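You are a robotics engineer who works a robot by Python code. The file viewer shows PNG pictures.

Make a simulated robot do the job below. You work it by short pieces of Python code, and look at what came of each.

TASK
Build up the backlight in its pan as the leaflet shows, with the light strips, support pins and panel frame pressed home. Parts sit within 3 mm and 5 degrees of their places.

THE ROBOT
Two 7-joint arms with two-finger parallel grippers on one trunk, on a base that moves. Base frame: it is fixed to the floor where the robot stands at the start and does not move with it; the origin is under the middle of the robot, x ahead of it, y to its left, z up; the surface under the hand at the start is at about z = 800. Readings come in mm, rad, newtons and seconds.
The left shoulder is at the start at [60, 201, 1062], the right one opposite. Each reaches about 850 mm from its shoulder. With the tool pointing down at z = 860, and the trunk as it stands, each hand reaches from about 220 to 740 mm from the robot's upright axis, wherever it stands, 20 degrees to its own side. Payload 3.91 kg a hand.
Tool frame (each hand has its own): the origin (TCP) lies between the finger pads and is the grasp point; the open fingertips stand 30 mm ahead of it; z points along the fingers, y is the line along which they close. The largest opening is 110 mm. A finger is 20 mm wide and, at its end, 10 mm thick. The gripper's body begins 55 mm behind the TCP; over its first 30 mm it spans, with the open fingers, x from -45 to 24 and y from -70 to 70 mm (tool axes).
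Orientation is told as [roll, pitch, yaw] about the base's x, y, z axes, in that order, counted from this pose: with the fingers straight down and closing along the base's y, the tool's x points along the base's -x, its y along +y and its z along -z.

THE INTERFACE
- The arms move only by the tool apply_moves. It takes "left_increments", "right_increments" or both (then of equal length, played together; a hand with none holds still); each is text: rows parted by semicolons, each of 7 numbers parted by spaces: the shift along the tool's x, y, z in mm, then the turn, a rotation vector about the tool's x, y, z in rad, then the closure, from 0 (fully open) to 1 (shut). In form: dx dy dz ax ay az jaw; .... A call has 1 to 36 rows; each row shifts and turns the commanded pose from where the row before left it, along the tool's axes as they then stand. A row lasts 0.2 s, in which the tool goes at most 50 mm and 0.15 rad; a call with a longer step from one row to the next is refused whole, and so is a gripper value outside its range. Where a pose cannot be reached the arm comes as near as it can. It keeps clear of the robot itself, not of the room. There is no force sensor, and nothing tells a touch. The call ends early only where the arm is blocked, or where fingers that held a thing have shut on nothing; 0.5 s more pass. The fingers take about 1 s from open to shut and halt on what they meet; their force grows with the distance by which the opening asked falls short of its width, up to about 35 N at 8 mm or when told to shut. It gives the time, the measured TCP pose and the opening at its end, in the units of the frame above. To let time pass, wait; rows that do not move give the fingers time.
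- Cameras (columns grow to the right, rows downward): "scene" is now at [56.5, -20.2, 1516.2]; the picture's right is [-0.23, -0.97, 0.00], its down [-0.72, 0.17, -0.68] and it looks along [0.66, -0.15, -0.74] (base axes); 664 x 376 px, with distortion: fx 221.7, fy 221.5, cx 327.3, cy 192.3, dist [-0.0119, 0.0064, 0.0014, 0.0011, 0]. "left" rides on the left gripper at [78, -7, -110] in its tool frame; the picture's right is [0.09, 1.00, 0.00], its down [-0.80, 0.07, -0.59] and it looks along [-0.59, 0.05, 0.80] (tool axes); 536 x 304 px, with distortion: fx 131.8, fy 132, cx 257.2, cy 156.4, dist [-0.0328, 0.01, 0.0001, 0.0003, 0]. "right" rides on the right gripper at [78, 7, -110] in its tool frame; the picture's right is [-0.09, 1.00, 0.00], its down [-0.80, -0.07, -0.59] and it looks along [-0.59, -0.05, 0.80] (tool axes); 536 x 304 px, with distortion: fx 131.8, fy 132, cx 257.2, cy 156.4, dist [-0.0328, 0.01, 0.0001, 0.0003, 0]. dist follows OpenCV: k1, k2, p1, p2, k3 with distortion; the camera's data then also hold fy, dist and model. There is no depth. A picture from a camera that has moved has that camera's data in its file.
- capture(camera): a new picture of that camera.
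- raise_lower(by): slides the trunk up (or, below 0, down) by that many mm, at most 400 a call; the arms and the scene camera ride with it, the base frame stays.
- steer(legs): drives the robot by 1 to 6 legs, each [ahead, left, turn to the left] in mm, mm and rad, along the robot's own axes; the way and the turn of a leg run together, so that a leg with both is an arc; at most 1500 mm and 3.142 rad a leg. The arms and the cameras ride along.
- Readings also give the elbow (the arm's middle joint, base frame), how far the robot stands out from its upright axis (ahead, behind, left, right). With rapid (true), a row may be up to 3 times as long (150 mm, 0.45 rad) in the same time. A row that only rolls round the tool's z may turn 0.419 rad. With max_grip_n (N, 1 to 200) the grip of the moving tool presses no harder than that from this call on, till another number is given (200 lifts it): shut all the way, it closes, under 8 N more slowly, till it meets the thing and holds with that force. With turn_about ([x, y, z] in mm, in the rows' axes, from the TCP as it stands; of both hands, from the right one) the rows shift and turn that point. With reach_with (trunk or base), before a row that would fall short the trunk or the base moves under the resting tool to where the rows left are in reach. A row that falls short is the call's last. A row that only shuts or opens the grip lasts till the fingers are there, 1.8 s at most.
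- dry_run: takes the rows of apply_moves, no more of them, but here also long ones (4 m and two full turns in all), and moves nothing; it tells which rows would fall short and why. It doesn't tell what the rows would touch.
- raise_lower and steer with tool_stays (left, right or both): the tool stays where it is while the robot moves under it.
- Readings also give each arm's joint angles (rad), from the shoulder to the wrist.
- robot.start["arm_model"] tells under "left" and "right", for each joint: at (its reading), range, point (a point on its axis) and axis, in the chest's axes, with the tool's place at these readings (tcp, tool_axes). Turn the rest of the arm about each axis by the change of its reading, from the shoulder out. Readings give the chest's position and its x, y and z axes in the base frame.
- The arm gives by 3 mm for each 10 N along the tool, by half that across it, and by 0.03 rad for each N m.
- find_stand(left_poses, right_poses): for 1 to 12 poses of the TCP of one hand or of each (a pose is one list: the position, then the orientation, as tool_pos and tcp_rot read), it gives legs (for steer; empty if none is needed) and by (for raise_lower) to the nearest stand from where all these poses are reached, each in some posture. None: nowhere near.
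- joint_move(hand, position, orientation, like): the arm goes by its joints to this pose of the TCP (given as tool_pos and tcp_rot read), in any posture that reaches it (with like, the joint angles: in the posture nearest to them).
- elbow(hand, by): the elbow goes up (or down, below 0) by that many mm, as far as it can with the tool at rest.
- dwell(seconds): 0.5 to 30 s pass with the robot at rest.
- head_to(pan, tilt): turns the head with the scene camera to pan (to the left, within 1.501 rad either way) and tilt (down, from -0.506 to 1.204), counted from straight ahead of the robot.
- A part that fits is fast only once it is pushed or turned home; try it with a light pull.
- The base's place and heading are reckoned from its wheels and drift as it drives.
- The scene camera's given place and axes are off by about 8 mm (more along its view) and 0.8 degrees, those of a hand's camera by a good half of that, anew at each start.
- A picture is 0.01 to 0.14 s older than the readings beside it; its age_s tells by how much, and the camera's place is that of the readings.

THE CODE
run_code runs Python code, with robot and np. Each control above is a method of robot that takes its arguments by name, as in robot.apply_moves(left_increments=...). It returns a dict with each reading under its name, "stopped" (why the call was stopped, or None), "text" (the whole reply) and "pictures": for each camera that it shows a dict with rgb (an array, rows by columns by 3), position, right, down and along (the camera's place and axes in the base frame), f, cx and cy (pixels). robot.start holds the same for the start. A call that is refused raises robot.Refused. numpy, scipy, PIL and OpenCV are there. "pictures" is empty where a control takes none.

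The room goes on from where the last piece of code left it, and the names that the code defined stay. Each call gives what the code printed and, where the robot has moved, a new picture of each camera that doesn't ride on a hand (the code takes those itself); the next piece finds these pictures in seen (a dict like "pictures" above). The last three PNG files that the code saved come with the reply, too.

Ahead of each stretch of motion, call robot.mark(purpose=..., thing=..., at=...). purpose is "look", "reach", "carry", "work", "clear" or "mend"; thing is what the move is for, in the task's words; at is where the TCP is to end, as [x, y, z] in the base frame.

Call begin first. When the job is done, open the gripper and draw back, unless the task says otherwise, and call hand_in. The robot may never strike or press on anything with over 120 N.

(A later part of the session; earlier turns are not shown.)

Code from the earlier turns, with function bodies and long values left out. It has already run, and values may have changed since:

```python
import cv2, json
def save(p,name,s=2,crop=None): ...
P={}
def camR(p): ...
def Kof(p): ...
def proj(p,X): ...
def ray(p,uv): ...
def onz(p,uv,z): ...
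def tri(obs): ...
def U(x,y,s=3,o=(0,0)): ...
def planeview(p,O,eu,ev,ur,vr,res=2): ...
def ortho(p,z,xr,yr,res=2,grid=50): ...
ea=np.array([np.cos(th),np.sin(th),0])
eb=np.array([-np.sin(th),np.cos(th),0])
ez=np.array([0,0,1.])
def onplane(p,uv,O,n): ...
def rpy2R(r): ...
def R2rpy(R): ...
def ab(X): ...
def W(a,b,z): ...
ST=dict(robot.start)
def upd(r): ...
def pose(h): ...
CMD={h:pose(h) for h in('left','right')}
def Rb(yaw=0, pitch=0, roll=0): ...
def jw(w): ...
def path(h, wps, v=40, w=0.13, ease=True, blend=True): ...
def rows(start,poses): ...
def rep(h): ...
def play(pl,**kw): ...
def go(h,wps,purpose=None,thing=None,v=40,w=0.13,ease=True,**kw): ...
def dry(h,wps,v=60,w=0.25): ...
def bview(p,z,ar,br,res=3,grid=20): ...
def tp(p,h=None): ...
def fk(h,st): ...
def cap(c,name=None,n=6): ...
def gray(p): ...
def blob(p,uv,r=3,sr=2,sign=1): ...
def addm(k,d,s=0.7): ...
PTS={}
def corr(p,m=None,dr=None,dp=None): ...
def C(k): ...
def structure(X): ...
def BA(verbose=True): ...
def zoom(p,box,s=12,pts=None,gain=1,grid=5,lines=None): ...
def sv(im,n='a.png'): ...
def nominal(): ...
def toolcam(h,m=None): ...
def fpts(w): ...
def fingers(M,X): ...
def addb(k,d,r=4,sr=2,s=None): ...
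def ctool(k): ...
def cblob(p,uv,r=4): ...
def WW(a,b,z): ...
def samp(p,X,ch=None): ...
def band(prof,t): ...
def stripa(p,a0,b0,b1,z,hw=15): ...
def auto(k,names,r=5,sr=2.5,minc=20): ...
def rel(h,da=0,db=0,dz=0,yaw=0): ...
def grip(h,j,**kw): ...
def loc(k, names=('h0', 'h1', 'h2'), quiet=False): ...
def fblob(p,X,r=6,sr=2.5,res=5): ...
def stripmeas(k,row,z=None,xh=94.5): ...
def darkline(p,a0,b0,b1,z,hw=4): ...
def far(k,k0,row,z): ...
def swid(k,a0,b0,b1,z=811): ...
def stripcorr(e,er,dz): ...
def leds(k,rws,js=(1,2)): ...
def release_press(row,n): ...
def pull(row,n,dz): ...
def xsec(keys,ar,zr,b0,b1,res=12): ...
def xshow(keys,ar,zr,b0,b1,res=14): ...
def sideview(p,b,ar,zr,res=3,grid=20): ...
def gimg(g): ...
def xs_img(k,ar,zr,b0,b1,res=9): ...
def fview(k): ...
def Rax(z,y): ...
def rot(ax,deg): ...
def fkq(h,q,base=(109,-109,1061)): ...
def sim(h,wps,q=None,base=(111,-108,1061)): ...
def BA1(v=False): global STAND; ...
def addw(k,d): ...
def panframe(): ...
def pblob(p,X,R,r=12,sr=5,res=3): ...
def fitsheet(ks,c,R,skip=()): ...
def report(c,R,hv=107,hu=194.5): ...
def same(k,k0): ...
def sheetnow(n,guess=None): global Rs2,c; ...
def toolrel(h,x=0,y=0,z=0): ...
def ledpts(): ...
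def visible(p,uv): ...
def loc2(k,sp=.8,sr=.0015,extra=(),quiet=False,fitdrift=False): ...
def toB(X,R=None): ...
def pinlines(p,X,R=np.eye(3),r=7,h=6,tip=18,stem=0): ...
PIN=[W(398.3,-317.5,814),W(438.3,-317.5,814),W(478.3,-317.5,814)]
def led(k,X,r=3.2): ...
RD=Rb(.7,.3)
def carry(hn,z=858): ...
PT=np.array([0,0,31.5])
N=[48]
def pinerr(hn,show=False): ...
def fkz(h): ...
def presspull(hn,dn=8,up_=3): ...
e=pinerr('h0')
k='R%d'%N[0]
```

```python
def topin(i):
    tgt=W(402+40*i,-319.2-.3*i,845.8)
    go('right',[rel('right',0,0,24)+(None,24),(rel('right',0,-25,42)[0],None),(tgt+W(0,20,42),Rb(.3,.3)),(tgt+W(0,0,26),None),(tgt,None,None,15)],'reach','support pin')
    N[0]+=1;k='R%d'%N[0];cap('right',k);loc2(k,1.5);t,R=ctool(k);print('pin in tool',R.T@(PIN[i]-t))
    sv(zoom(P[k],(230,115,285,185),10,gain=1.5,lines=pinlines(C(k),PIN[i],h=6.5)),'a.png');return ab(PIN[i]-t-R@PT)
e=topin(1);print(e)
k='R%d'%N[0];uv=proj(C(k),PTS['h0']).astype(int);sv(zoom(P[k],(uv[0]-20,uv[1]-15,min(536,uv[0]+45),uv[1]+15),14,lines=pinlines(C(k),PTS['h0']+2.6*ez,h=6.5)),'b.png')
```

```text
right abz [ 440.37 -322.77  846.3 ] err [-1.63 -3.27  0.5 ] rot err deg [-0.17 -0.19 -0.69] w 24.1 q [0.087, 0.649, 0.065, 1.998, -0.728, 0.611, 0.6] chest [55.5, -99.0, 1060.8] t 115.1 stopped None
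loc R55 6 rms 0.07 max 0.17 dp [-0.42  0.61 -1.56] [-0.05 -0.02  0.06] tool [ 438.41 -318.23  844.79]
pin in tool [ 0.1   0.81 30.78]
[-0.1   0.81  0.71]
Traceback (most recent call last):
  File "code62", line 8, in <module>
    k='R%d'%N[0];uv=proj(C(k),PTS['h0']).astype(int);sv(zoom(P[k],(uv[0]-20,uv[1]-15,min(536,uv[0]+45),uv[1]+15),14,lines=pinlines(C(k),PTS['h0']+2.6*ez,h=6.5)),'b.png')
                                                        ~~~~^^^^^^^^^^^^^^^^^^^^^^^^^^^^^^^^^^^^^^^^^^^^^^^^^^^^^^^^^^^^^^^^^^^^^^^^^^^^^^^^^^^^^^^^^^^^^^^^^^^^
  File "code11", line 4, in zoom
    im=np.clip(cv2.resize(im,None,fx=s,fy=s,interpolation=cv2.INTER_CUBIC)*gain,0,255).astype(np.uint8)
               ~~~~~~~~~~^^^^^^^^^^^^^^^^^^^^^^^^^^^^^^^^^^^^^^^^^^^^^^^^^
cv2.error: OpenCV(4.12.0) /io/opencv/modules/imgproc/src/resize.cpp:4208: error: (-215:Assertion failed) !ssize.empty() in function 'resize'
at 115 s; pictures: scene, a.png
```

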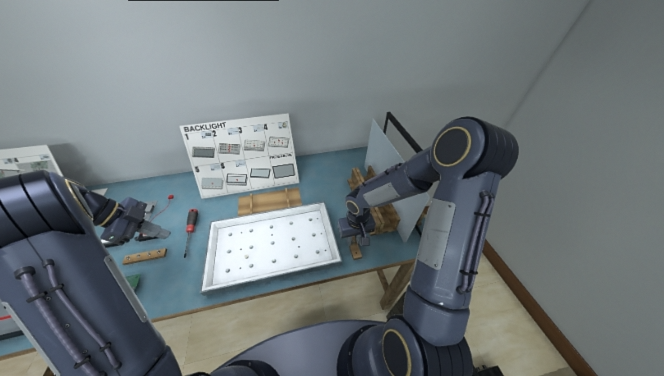

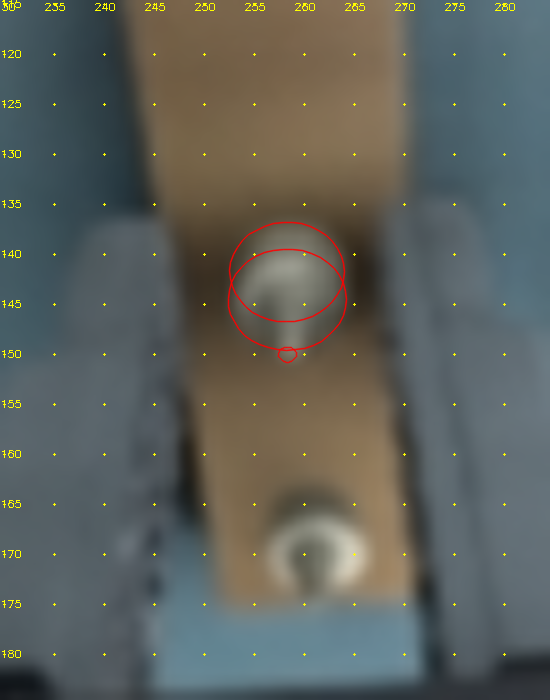

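```python
play({'right':[rel('right',0,.6,1.2)+(jw(18),)]})
grip('right',1)
N[0]+=1;k='R%d'%N[0];cap('right',k);loc2(k,1.5);t,R=ctool(k);PT=R.T@(PIN[1]-t);print('pin in tool',PT);PT[1]=0;PT[0]-=.4
def carry(hn,da,db,z=854):
    X=PTS[hn];a_,b_=ab(X)[:2]+[da,db]
    go('right',[rel('right',0,0,15)+(None,15),(rel('right',5,15,42)[0],None),toB(W(a_-3,b_-15,886),RD),toB(W(a_,b_,872),RD),toB(W(a_,b_,z),RD)+(None,15)],'carry','support pin')
if 10<ST['right_width']<16:
    carry('h1',-3,2.5);e=pinerr('h1',True);save(P['R%d'%N[0]],'a.png',3)
```

```text
right abz [ 441.75 -321.07  847.5 ] err [-0.25 -2.17  0.5 ] rot err deg [-0.23 -0.19 -0.4 ] w 17.8 q [0.087, 0.648, 0.07, 1.998, -0.728, 0.616, 0.592] chest [55.5, -99.0, 1060.8] t 115.7 stopped None
right abz [ 441.66 -320.64  847.5 ] err [-0.34 -1.74  0.5 ] rot err deg [-0.23 -0.07 -0.4 ] w 10.9 q [0.086, 0.648, 0.07, 1.997, -0.728, 0.618, 0.593] chest [55.5, -99.0, 1060.8] t 116.3 stopped None
loc R56 7 rms 0.11 max 0.24 dp [ 0.06  0.04 -1.19] [-0.   -0.01 -0.15] tool [ 438.28 -317.44  846.55]
pin in tool [-0.12  0.1  32.55]
right abz [540.88 -40.37 857.5 ] err [ 0.91 -1.43  3.5 ] rot err deg [ 0.   -0.59 -0.2 ] w 10.8 q [-0.412, 1.154, 0.182, 1.255, -0.574, 0.997, 0.878] chest [56.9, -98.8, 1059.4] t 119.3 stopped None
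loc R57 14 rms 0.10 max 0.28 dp [ 0.42  1.13 -1.15] [-0.02  0.02 -0.01] tool [537.47 -35.7  856.14]
pin-hole [ 0.73  1.43 14.91]
at 119 s; pictures: scene, b.png, a.png
```

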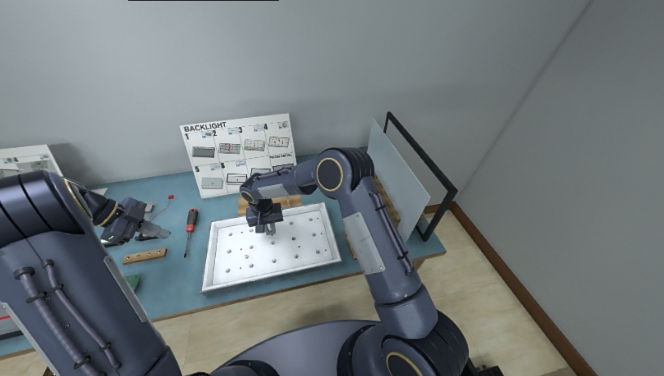

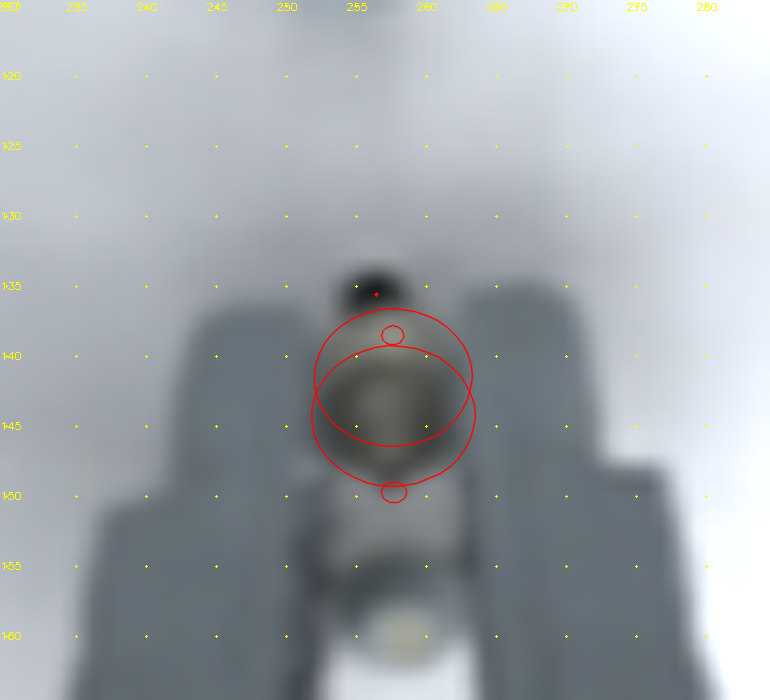

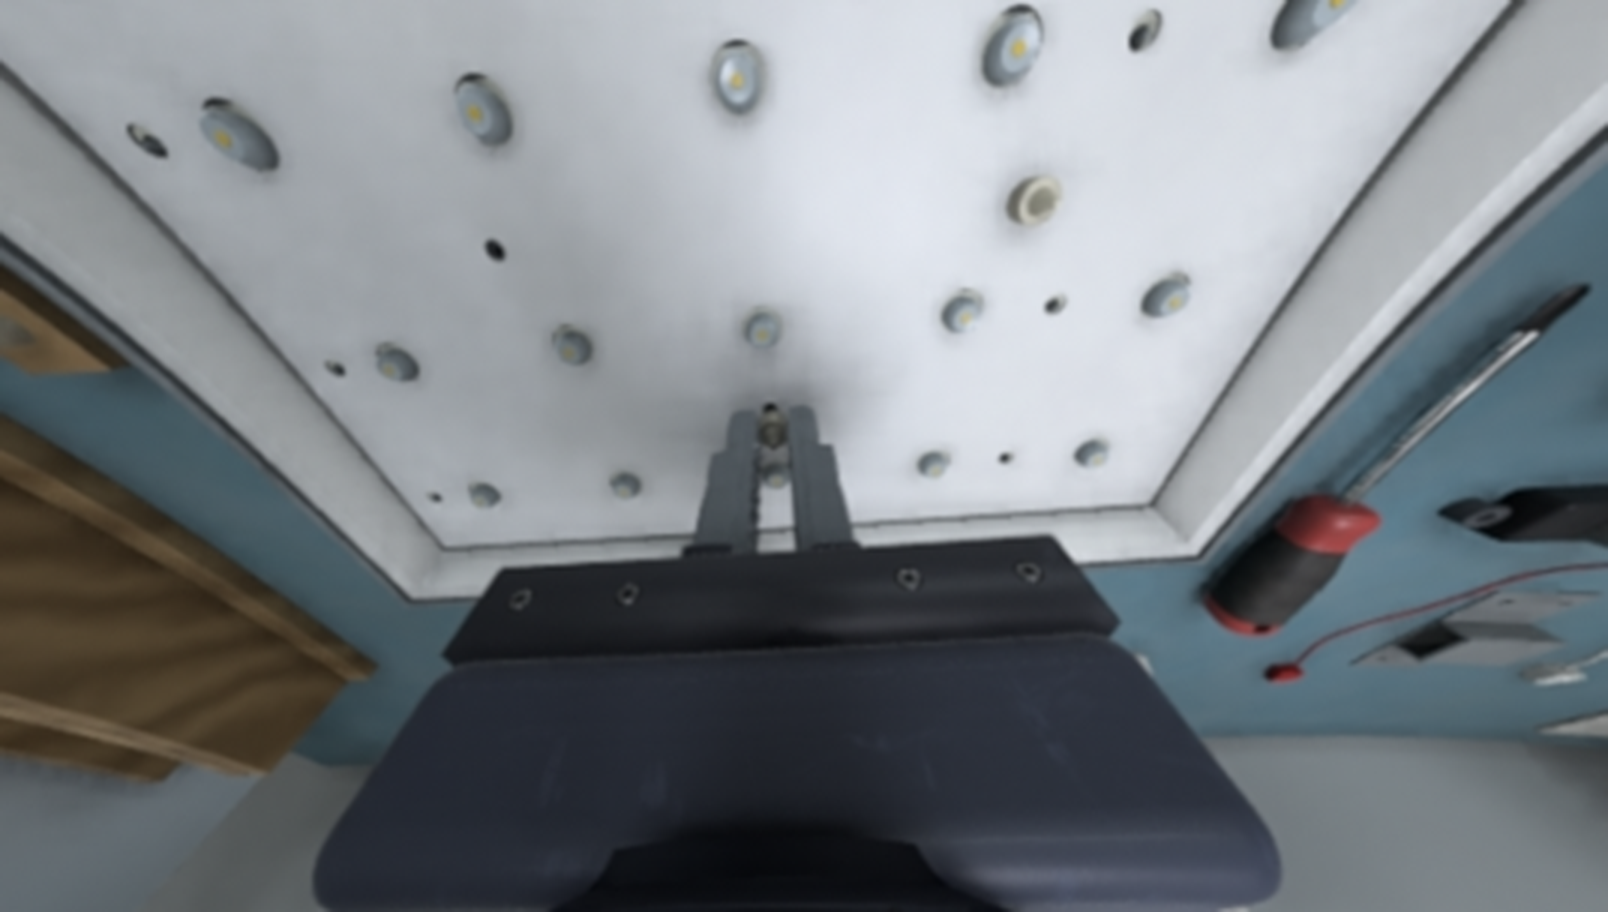

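```python
PT=np.array([.15,0,32.5])
def insert(hn,e):
    for i in range(4):
        if np.abs(e[:2]).max()<.7 and e[2]<13: break
        go('right',[rel('right',-e[0]*.9,-e[1]*.9,min(0,11.3-e[2]))],'carry','support pin',v=4,ease=False);e=pinerr(hn,True)
    else: return e
    go('right',[rel('right',-e[0]*.7,-e[1]*.7,-2),rel('right',-e[0]*.7,-e[1]*.7,4.5-e[2])],'work','support pin',v=2.5,ease=False);return pinerr(hn,True)
e=insert('h1',np.array([.06,1.43,14.9]))
```

```text
right abz [541.76 -41.74 854.7 ] err [ 1.83 -1.52  4.3 ] rot err deg [ 0.   -0.47 -0.2 ] w 10.9 q [-0.408, 1.157, 0.18, 1.255, -0.574, 0.991, 0.876] chest [56.9, -98.8, 1059.4] t 119.8 stopped None
loc R58 14 rms 0.09 max 0.19 dp [ 1.4   0.83 -1.27] [-0.02 -0.02 -0.14] tool [537.91 -36.92 853.25]
pin-hole [ 0.48  0.21 12.06]
right abz [541.47 -41.66 847.8 ] err [ 1.88 -1.3   4.96] rot err deg [ 0.4  -0.76 -0.2 ] w 10.8 q [-0.405, 1.164, 0.176, 1.264, -0.578, 0.969, 0.878] chest [56.6, -98.6, 1059.5] t 121.0 stopped None
loc R59 14 rms 0.10 max 0.23 dp [ 0.13  1.07 -1.73] [ 0.04 -0.02 -0.07] tool [537.57 -37.26 847.14]
pin-hole [0.3  0.07 5.96]
at 121 s; pictures: scene, b.png
```

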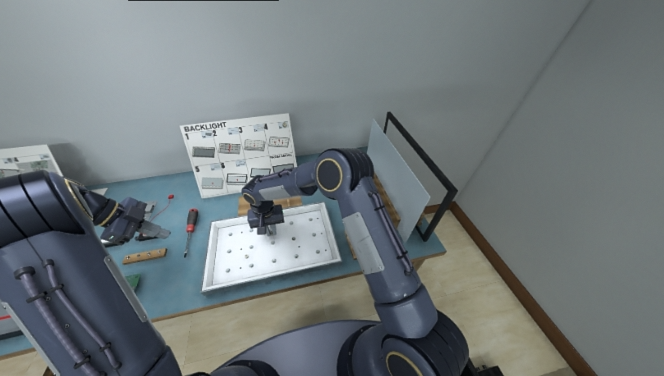

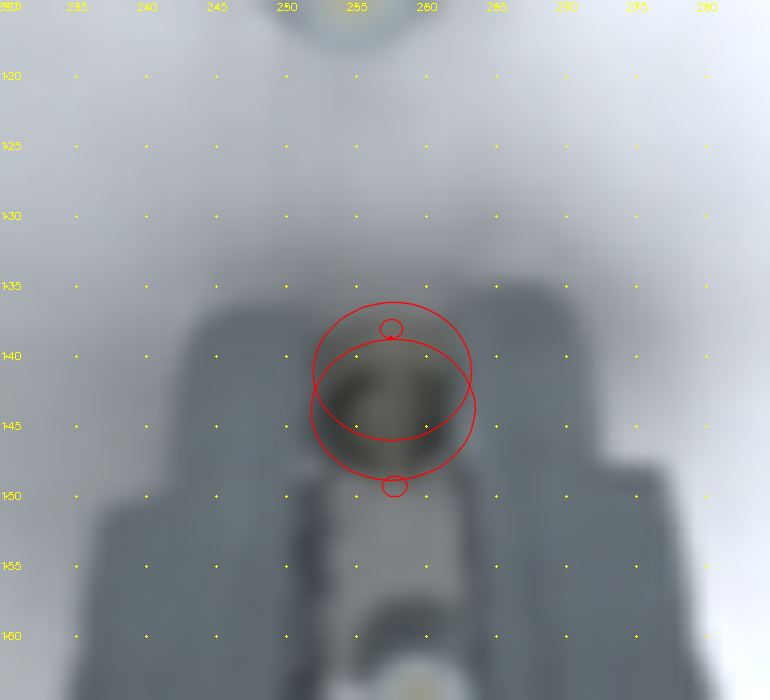

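```python
presspull('h1',11,1.2)
```

```text
right abz [540.74 -42.81 844.9 ] err [ 1.15 -2.45 13.06] rot err deg [ 0.52 -0.81 -0.2 ] w 10.8 q [-0.391, 1.175, 0.195, 1.26, -0.606, 0.967, 0.892] chest [55.9, -99.2, 1061.3] t 121.8 stopped None
loc R60 14 rms 0.10 max 0.20 dp [ 1.76  0.59 -1.69] [ 0.02 -0.04 -0.09] tool [536.94 -37.38 844.53]
pin-hole [-0.24 -0.03  3.35]
fk [ 1.58 -1.98 14.62]
right abz [540.84 -42.84 844.9 ] err [ 1.25 -2.48  0.86] rot err deg [ 0.29 -0.76 -0.2 ] w 10.8 q [-0.393, 1.169, 0.195, 1.265, -0.602, 0.97, 0.892] chest [56.6, -98.6, 1059.2] t 122.6 stopped None
loc R61 14 rms 0.12 max 0.27 dp [-0.29  0.53 -1.1 ] [ 0.    0.04 -0.17] tool [537.01 -37.4  844.62]
pin-hole [-0.29 -0.09  3.44]
fk [ 0.46 -1.56  1.55]
at 123 s; pictures: scene, b.png
```

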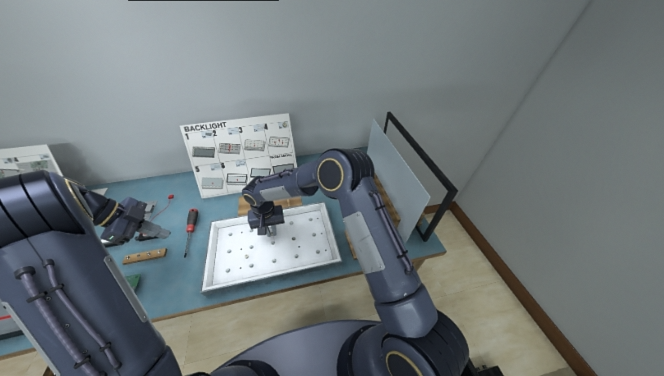

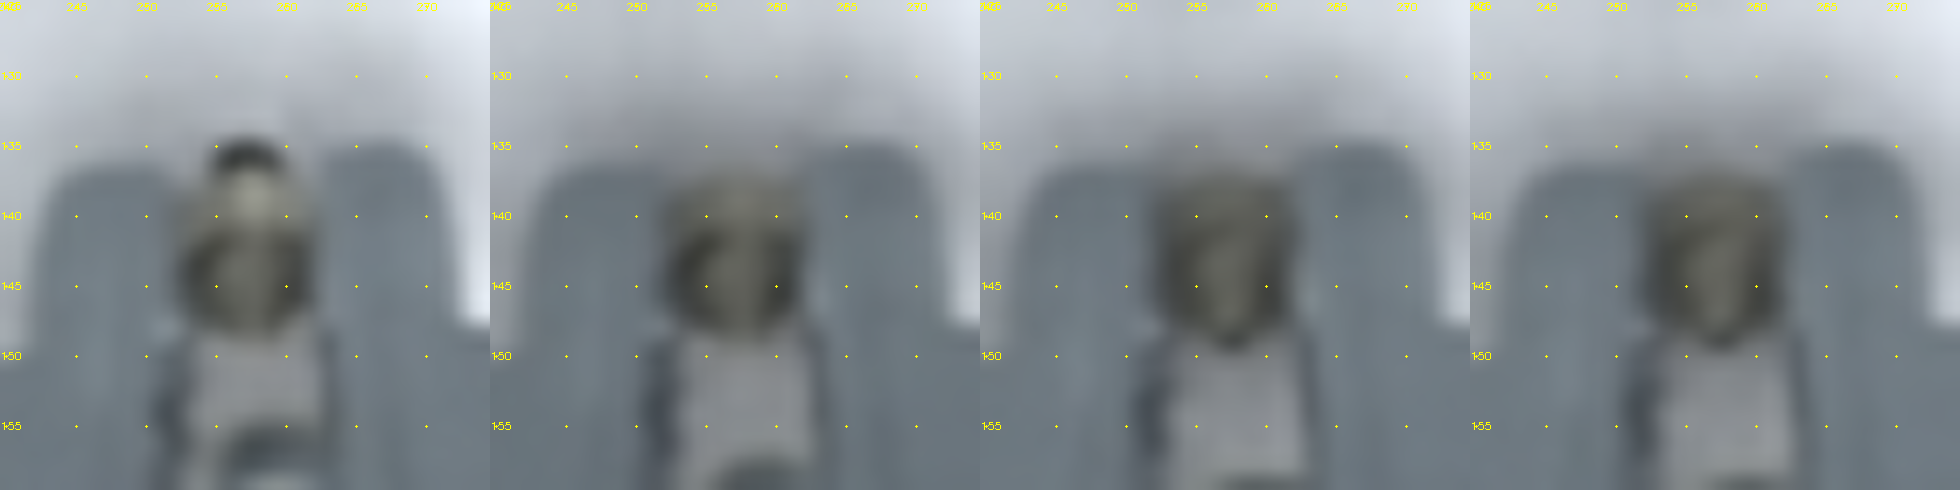

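```python
robot.mark(purpose='clear',thing='support pin',at=[float(x) for x in CMD['right'][0]])
grip('right',jw(24))
e=pinerr('h1');k='R%d'%N[0]
def pinview(k,hn,z=818):
    c_=ab(PTS[hn]);im=planeview(C(k),W(c_[0],c_[1],z),-eb,-ea,(-12,12),(-14,14),20).astype(float);im=np.clip((im-im.min())/(im.max()-im.min())*255,0,255).astype(np.uint8)
    for i in range(-10,11,5):
        for j in range(-10,11,5): cv2.circle(im,(240+i*20,280+j*20),2,(255,0,0),-1)
    return im
sv(np.vstack([np.hstack([pinview('R52','h0'),pinview('R60','h1')]),np.hstack([pinview('R54','h0'),pinview(k,'h1')])]),'a.png')
```

```text
right abz [539.96 -43.43 846.4 ] err [ 0.37 -3.07  2.36] rot err deg [-0.29 -0.59 -0.77] w 24.0 q [-0.396, 1.168, 0.19, 1.267, -0.6, 0.977, 0.901] chest [56.7, -99.0, 1059.6] t 123.5 stopped None
loc R62 14 rms 0.11 max 0.19 dp [ 0.45  0.96 -1.73] [-0.03  0.01 -0.1 ] tool [536.04 -39.43 845.17]
pin-hole [-1.37 -2.42  3.99]
at 124 s; pictures: scene, a.png
```

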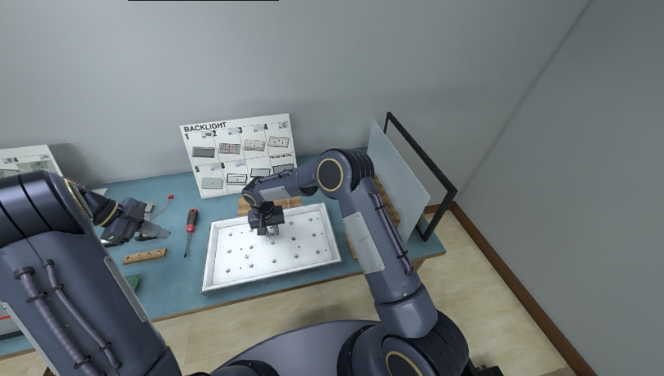

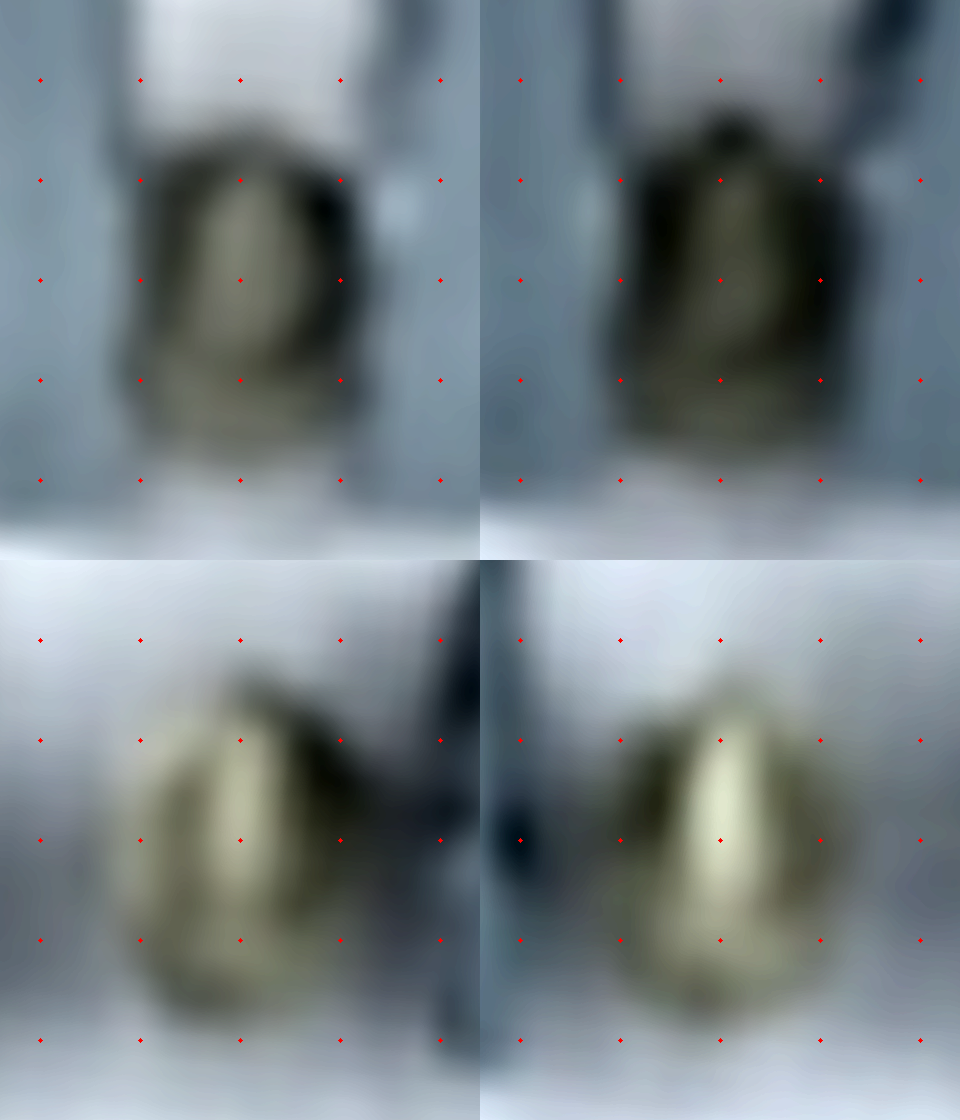

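```python
robot.mark(purpose='work',thing='support pin',at=[float(x) for x in CMD['right'][0]])
play({'right':[rel('right',1.0,2.1,0)+(jw(17),)]});grip('right',1);e=pinerr('h1');print(fkz('right'))
go('right',[rel('right',0,0,3)],v=1.5,ease=False);e=pinerr('h1');print(fkz('right'))
```

```text
right abz [540.42 -42.1  846.4 ] err [-0.17 -3.84  2.36] rot err deg [-0.35 -0.59 -0.77] w 16.7 q [-0.401, 1.171, 0.19, 1.258, -0.599, 0.984, 0.901] chest [56.6, -99.0, 1059.6] t 124.2 stopped None
right abz [540.39 -42.2  846.4 ] err [-0.2  -3.94  2.36] rot err deg [-0.46 -0.47 -0.66] w 10.9 q [-0.401, 1.173, 0.19, 1.257, -0.599, 0.986, 0.902] chest [56.6, -99.0, 1059.6] t 124.8 stopped None
loc R63 14 rms 0.09 max 0.19 dp [ 1.42  0.04 -0.64] [-0.01 -0.02 -0.1 ] tool [536.16 -37.21 845.62]
pin-hole [-1.28 -0.3   4.44]
[-1.68 -3.93  2.3 ]
right abz [540.58 -42.25 846.4 ] err [-0.01 -3.99 -0.64] rot err deg [-0.4  -0.36 -0.6 ] w 10.9 q [-0.4, 1.173, 0.19, 1.255, -0.597, 0.99, 0.899] chest [56.8, -98.8, 1059.5] t 125.4 stopped None
loc R64 14 rms 0.10 max 0.23 dp [ 0.13  0.7  -0.72] [ 0.05 -0.01 -0.09] tool [536.3  -37.19 845.68]
pin-hole [-1.25 -0.29  4.5 ]
[-1.29 -4.43 -0.63]
at 125 s; pictures: scene
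```

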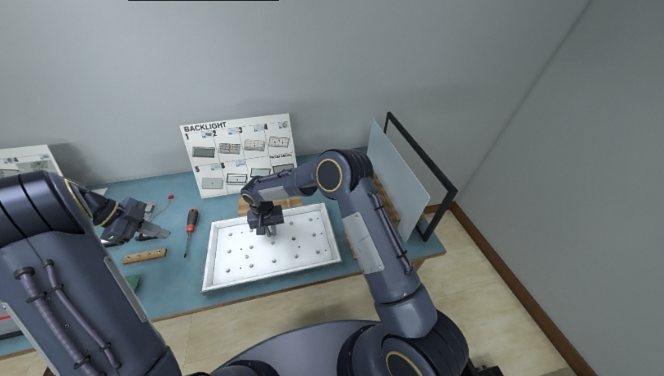

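```python
robot.mark(purpose='clear',thing='support pin',at=[float(x) for x in CMD['right'][0]])
grip('right',jw(24));e=pinerr('h1')
def topin(i):
    tgt=W(402+40*i,-318.8-.3*i,846.6)
    go('right',[rel('right',0,0,24)+(None,24),(rel('right',0,-25,42)[0],None),(tgt+W(0,20,42),Rb(.5,.3)),(tgt+W(0,0,26),None),(tgt,None,None,15)],'reach','support pin')
    N[0]+=1;k='R%d'%N[0];cap('right',k);loc2(k,1.5);t,R=ctool(k);pt=R.T@(PIN[i]-t);print('pin in tool',pt)
    sv(zoom(P[k],(230,115,285,185),10,gain=1.5,lines=pinlines(C(k),PIN[i],h=6.5)),'a.png');return pt
pt=topin(2)
if abs(pt[0])<2.5 and abs(pt[1])<1.5 and 31<pt[2]<33.2:
    grip('right',1)
    N[0]+=1;k='R%d'%N[0];cap('right',k);loc2(k,1.5);t,R=ctool(k);PT=R.T@(PIN[2]-t);print('pin in tool',PT);PT[1]=0
    if 10<ST['right_width']<16:
        carry('h2',-2,1);e=pinerr('h2',True)
```

```text
right abz [541.27 -42.02 848.7 ] err [ 0.68 -3.76  1.66] rot err deg [ 0.17 -0.36 -0.72] w 24.0 q [-0.396, 1.168, 0.195, 1.257, -0.593, 0.986, 0.894] chest [56.7, -98.9, 1059.7] t 126.2 stopped None
loc R65 14 rms 0.10 max 0.24 dp [ 0.93  0.37 -1.48] [-0.04 -0.01 -0.1 ] tool [537.22 -37.51 848.35]
pin-hole [-0.29 -0.33  7.17]
right abz [ 479.35 -325.66  848.6 ] err [-2.65 -6.26  2.  ] rot err deg [-0.06 -0.47 -0.6 ] w 24.0 q [0.11, 0.705, 0.098, 1.855, -0.684, 0.688, 0.522] chest [56.1, -98.2, 1061.4] t 129.0 stopped None
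loc R66 7 rms 0.06 max 0.10 dp [-0.24  1.12 -0.26] [-0.02  0.01 -0.05] tool [ 477.28 -320.55  846.88]
pin in tool [-0.91  3.05 32.89]
at 129 s; pictures: scene, a.png
```

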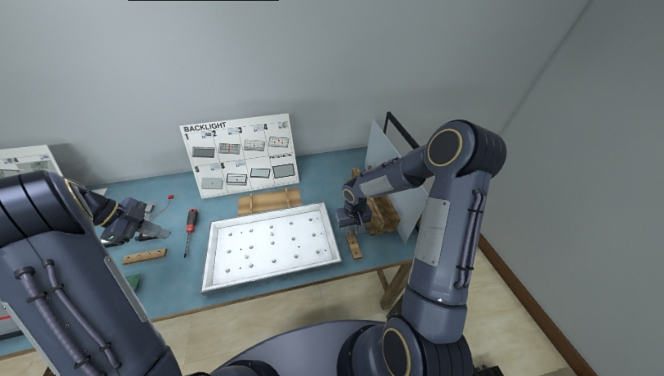

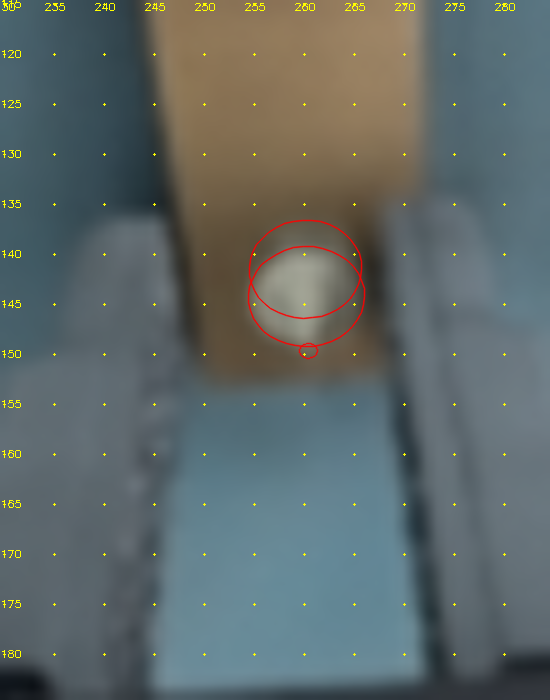

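```python
play({'right':[rel('right',.6,2.6,-1)+(jw(19),)]})
N[0]+=1;k='R%d'%N[0];cap('right',k);loc2(k,1.5);t,R=ctool(k);pt=R.T@(PIN[2]-t);print('pin in tool',pt)
if abs(pt[0])<2.5 and abs(pt[1])<1.5 and 30.8<pt[2]<33.3:
    grip('right',1)
    N[0]+=1;k='R%d'%N[0];cap('right',k);loc2(k,1.5);t,R=ctool(k);PT=R.T@(PIN[2]-t);print('pin in tool',PT);PT[1]=0
    if 10<ST['right_width']<16:
        carry('h2',-2,1);e=pinerr('h2',True)
```

```text
right abz [ 481.36 -321.23  847.1 ] err [-1.24 -4.43  1.5 ] rot err deg [-0.06 -0.47 -0.6 ] w 19.2 q [0.103, 0.71, 0.098, 1.852, -0.686, 0.688, 0.531] chest [56.1, -98.2, 1061.4] t 129.8 stopped None
loc R67 7 rms 0.05 max 0.08 dp [-0.18  0.76 -0.57] [-0.01 -0.   -0.04] tool [ 478.05 -317.65  846.42]
pin in tool [-0.15  0.21 32.42]
right abz [ 481.3 -320.7  847.5] err [-1.3 -3.9  1.9] rot err deg [-0.11 -0.36 -0.6 ] w 10.8 q [0.101, 0.71, 0.098, 1.85, -0.684, 0.691, 0.531] chest [56.1, -98.2, 1061.4] t 130.4 stopped None
loc R68 7 rms 0.05 max 0.12 dp [-0.15  0.83 -0.61] [-0.01 -0.01 -0.04] tool [ 478.   -317.08  846.8 ]
pin in tool [-0.23 -0.35 32.8 ]
right abz [ 469.04 -132.3   854.8 ] err [-1.41 -2.3   0.8 ] rot err deg [-0.11 -0.36 -0.32] w 10.7 q [-0.309, 0.904, 0.148, 1.737, -0.658, 0.766, 0.949] chest [56.7, -99.9, 1061.5] t 132.6 stopped None
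loc R69 9 rms 0.07 max 0.14 dp [ 0.51  0.62 -0.88] [-0.03 -0.06 -0.09] tool [ 465.63 -127.88  853.7 ]
pin-hole [-1.77 -0.68 12.22]
at 133 s; pictures: scene, b.png
```

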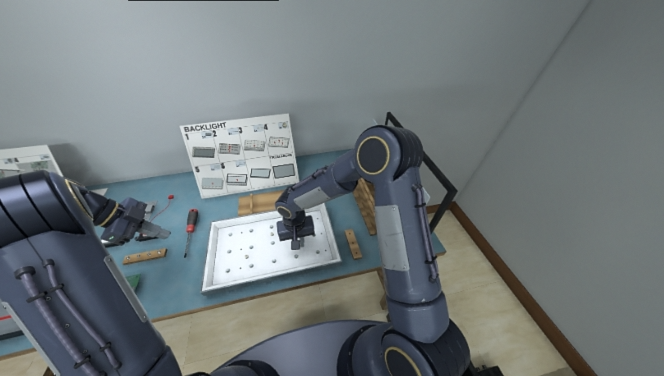

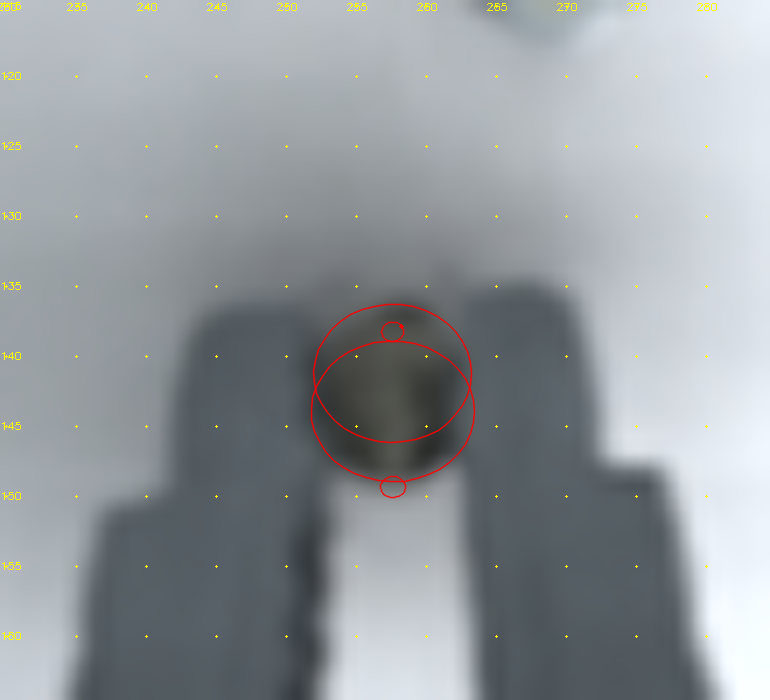

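```python
e=insert('h2',e)
if np.abs(e[:2]).max()<.8 and e[2]<6.5:
    free=ctool('R%d'%(N[0]-1))[0][2]-P['R%d'%(N[0]-1)]['cmd']['right'][0][2]
    home=ctool('R%d'%N[0])[0][2]-(e[2]-3)-free;now=CMD['right'][0][2];print(free,home,now)
    presspull('h2',now-home+9,home+3-now)
```

```text
right abz [ 471.27 -130.94  853.5 ] err [-0.77 -1.54  0.42] rot err deg [ 0.   -0.24 -0.37] w 10.7 q [-0.305, 0.911, 0.15, 1.726, -0.656, 0.77, 0.942] chest [56.6, -99.8, 1061.5] t 133.4 stopped None
loc R70 9 rms 0.07 max 0.15 dp [ 0.71  0.94 -1.83] [ 0.03 -0.04 -0.04] tool [ 467.67 -127.17  852.61]
pin-hole [ 0.21  0.06 11.13]
right abz [ 470.62 -132.21  849.7 ] err [-1.28 -2.77  3.25] rot err deg [ 0.   -0.24 -0.37] w 10.7 q [-0.305, 0.92, 0.147, 1.724, -0.658, 0.763, 0.944] chest [56.2, -99.9, 1061.6] t 134.3 stopped None
loc R71 9 rms 0.06 max 0.12 dp [ 0.86  1.1  -0.15] [ 0.01 -0.   -0.02] tool [ 467.67 -127.19  849.09]
pin-hole [0.21 0.04 7.61]
at 134 s; pictures: scene, b.png
```

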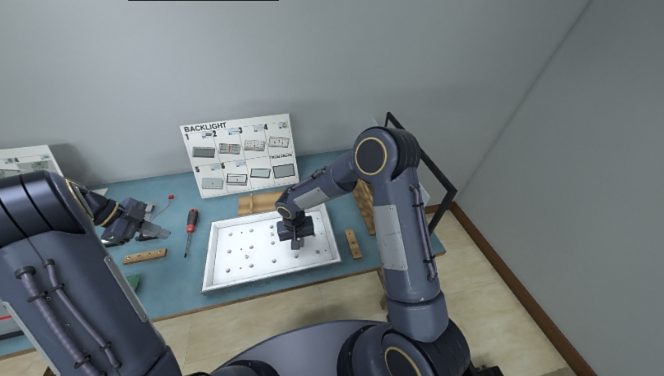

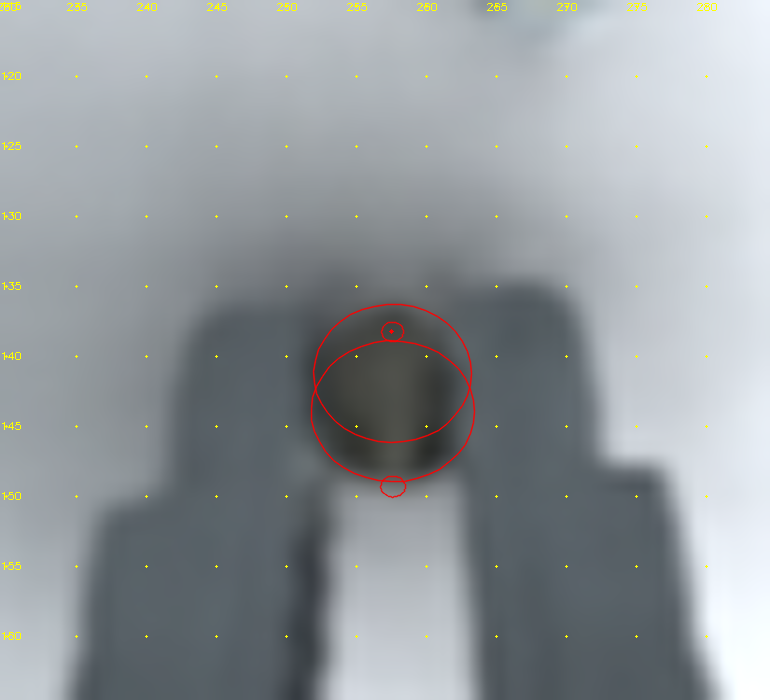

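```python
go('right',[rel('right',0,0,-4)],'work','support pin',v=2.5,ease=False);e=pinerr('h2',True)
if np.abs(e[:2]).max()<.8 and e[2]<6:
    free=0.5
    home=ctool('R%d'%N[0])[0][2]-(e[2]-3)-free;now=CMD['right'][0][2];print(free,home,now)
    presspull('h2',now-home+9,home+3-now)
```

```text
right abz [ 471.32 -130.74  846.1 ] err [-0.57 -1.3   3.65] rot err deg [ 0.   -0.24 -0.37] w 10.7 q [-0.305, 0.93, 0.141, 1.724, -0.661, 0.754, 0.946] chest [56.2, -99.9, 1061.5] t 135.0 stopped None
loc R72 9 rms 0.07 max 0.15 dp [ 0.43  0.94 -2.05] [ 0.01 -0.   -0.03] tool [ 467.66 -127.31  845.01]
pin-hole [ 0.17 -0.08  3.53]
0.5 843.979320661389 842.4488063070957
right abz [ 470.04 -131.64  844.8 ] err [-1.85 -2.2   9.82] rot err deg [-0.11 -0.24 -0.37] w 10.7 q [-0.304, 0.935, 0.14, 1.719, -0.661, 0.754, 0.944] chest [54.0, -98.1, 1062.0] t 135.7 stopped None
loc R73 9 rms 0.08 max 0.20 dp [ 0.5   0.41 -1.7 ] [ 0.   -0.   -0.04] tool [ 467.67 -127.21  844.11]
pin-hole [0.19 0.   2.63]
fk [-2.66 -0.58 11.41]
right abz [ 470.21 -131.79  844.9 ] err [-1.68 -2.35 -2.08] rot err deg [-0.11  0.04 -0.14] w 10.7 q [-0.304, 0.93, 0.141, 1.721, -0.656, 0.757, 0.939] chest [56.1, -98.1, 1060.1] t 136.4 stopped None
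loc R74 9 rms 0.09 max 0.18 dp [ 2.49 -0.07 -2.17] [-0.09 -0.03 -0.11] tool [ 467.91 -127.33  844.04]
pin-hole [ 0.27 -0.07  2.56]
fk [-1.65 -1.23 -1.5 ]
at 136 s; pictures: scene, b.png
```

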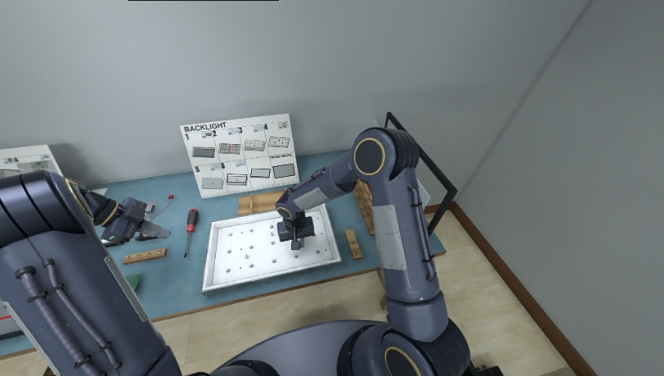

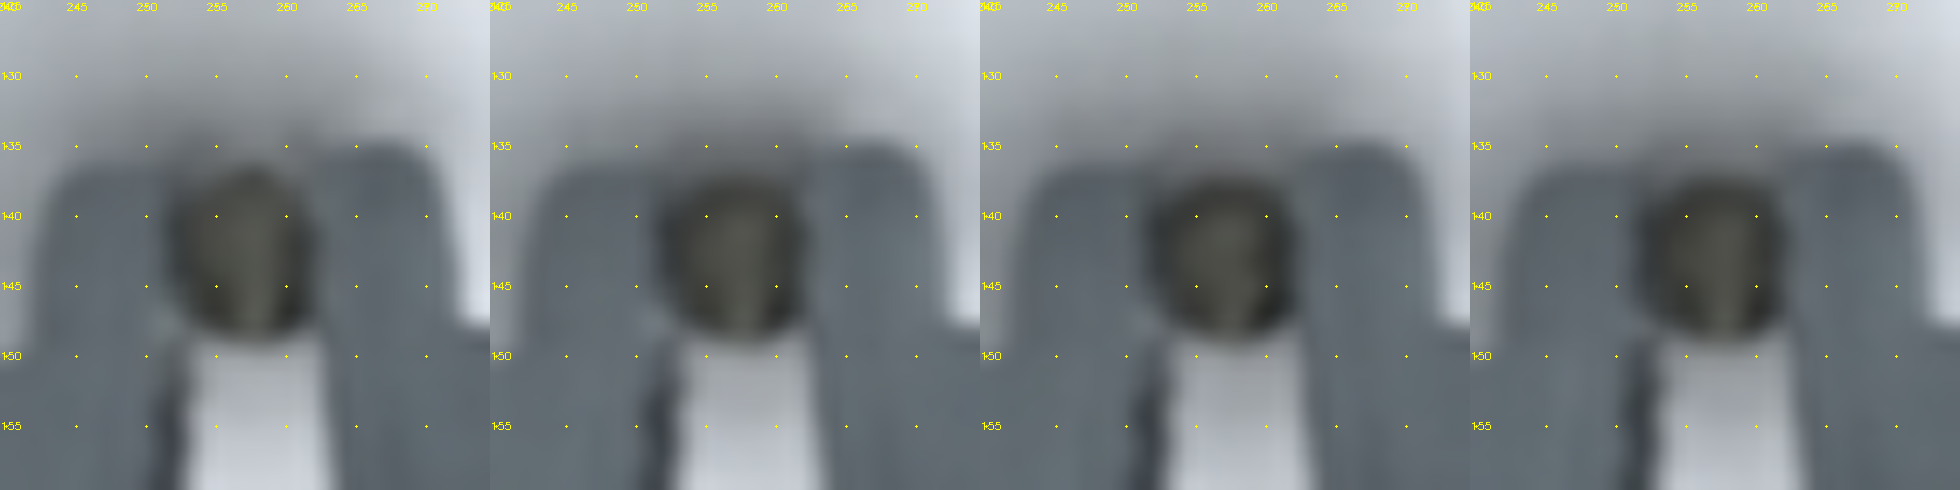

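```python
robot.mark(purpose='clear',thing='support pin',at=[float(x) for x in CMD['right'][0]])
grip('right',jw(28));e=pinerr('h2');k='R%d'%N[0];save(P[k],'a.png',3)
sv(np.hstack([pinview('R54','h0'),pinview('R65','h1'),pinview(k,'h2')]),'b.png')
b1=(29,-109,1061);b2=(-168,-109,1061)
for yaw in(0,179,-179):
    print('yaw',yaw);q=sim('right',[(W(611,-500,1160),Rb(yaw))],base=b1)
    for s in(1,-1):
        RP=rot(eb,5)@Rax(ea,s*ez);print(' s',s)
        sim('right',[(W(365,-37,860),RP,b2)],q,base=b1)
        if (yaw==0)==(s==1): sim('right',[(W(330,-230,1100),Rax(eb,s*ez),b2),(W(365,-37,860),RP)],q,base=b1)
```

```text
right abz [ 473.56 -133.21  848.6 ] err [ 1.66 -3.77  1.62] rot err deg [-0.17 -0.3  -0.32] w 27.6 q [-0.307, 0.925, 0.14, 1.721, -0.66, 0.757, 0.942] chest [56.2, -98.4, 1062.2] t 137.2 stopped None
loc R75 10 rms 0.10 max 0.22 dp [ 0.69  0.23 -1.93] [-0.03 -0.01 -0.03] tool [ 469.62 -128.29  846.84]
pin-hole [ 2.21 -1.09  5.36]
yaw 0
right [ 0.2   0.76  0.19  0.46 -0.5   1.86 -0.22] margin 0.14 elbow [ 319.38 -435.06 1274.89] wrist [ 610.95 -500.05 1364.99] err 0.0
 s 1
right [-0.51  1.44  0.11  1.72  0.57 -1.57  1.13] margin 0.44 elbow [ 183.58 -168.82 1159.73] wrist [160.77 -37.05 877.82] err 0.0
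right [ 0.74  0.78  0.76  1.58  0.76  1.22 -0.47] margin 0.78 elbow [  68.62 -540.95 1233.46] wrist [ 329.96 -435.   1099.94] err 0.0
right [ 0.09  1.72  0.76  1.72  3.06  1.74 -2.7 ] margin -0.19 elbow [ 225.4  -315.16 1003.62] wrist [160.78 -36.99 877.92] err 0.0
 s -1
right [-0.71  1.44 -0.11  1.72 -2.41  1.43  1.31] margin 0.45 elbow [ 143.87 -116.74 1179.07] wrist [160.78 -36.94 877.91] err 0.0
yaw 179
right [ 0.34  0.81  0.77  0.46 -0.95  1.94 -3.25] margin -0.25 elbow [ 322.43 -462.98 1252.13] wrist [ 610.95 -500.02 1364.99] err 0.0
 s 1
right [-0.39  1.46  0.23  1.72 -2.67  1.63 -2.11] margin 0.19 elbow [ 201.14 -198.04 1142.05] wrist [160.78 -36.96 877.9 ] err 0.0
 s -1
right [-1.    1.52 -0.42  1.72  0.93 -1.19 -1.6 ] margin 0.54 elbow [  71.15  -46.8  1176.57] wrist [160.78 -37.06 877.87] err 0.0
right [ 1.    1.17  1.4   1.58  0.09  1.02 -3.12] margin -0.12 elbow [  64.3  -598.53 1095.35] wrist [ 329.98 -435.   1099.95] err 0.0
right [ 0.46  2.26  1.22  1.72 -0.67 -1.48 -3.33] margin -0.33 elbow [ 128.35 -342.16  821.59] wrist [160.78 -36.97 877.82] err 0.0
yaw -179
right [ 0.03  0.78 -0.47  0.46 -0.    1.83  2.77] margin 0.18 elbow [ 327.74 -396.58 1284.66] wrist [ 610.94 -500.03 1364.98] err 0.0
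 s 1
right [-1.76  2.46 -1.37  1.72 -0.42 -0.07  4.12] margin -1.12 elbow [-150.86  -24.06  885.78] wrist [160.78 -36.96 877.9 ] err 0.0
 s -1
right [-0.01  1.64  0.66  1.72  0.04 -1.75  3.72] margin -0.71 elbow [ 229.4  -294.87 1039.55] wrist [160.78 -37.02 877.82] err 0.0
right [0.26 0.64 0.03 1.58 1.14 1.52 2.45] margin 0.48 elbow [  89.08 -449.81 1297.75] wrist [ 329.95 -435.   1099.97] err 0.0
right [-0.26  1.5   0.38  1.72  3.48  1.69  0.89] margin -0.62 elbow [ 217.34 -232.79 1114.16] wrist [160.78 -36.96 877.93] err 0.0
at 137 s; pictures: scene, a.png, b.png
```

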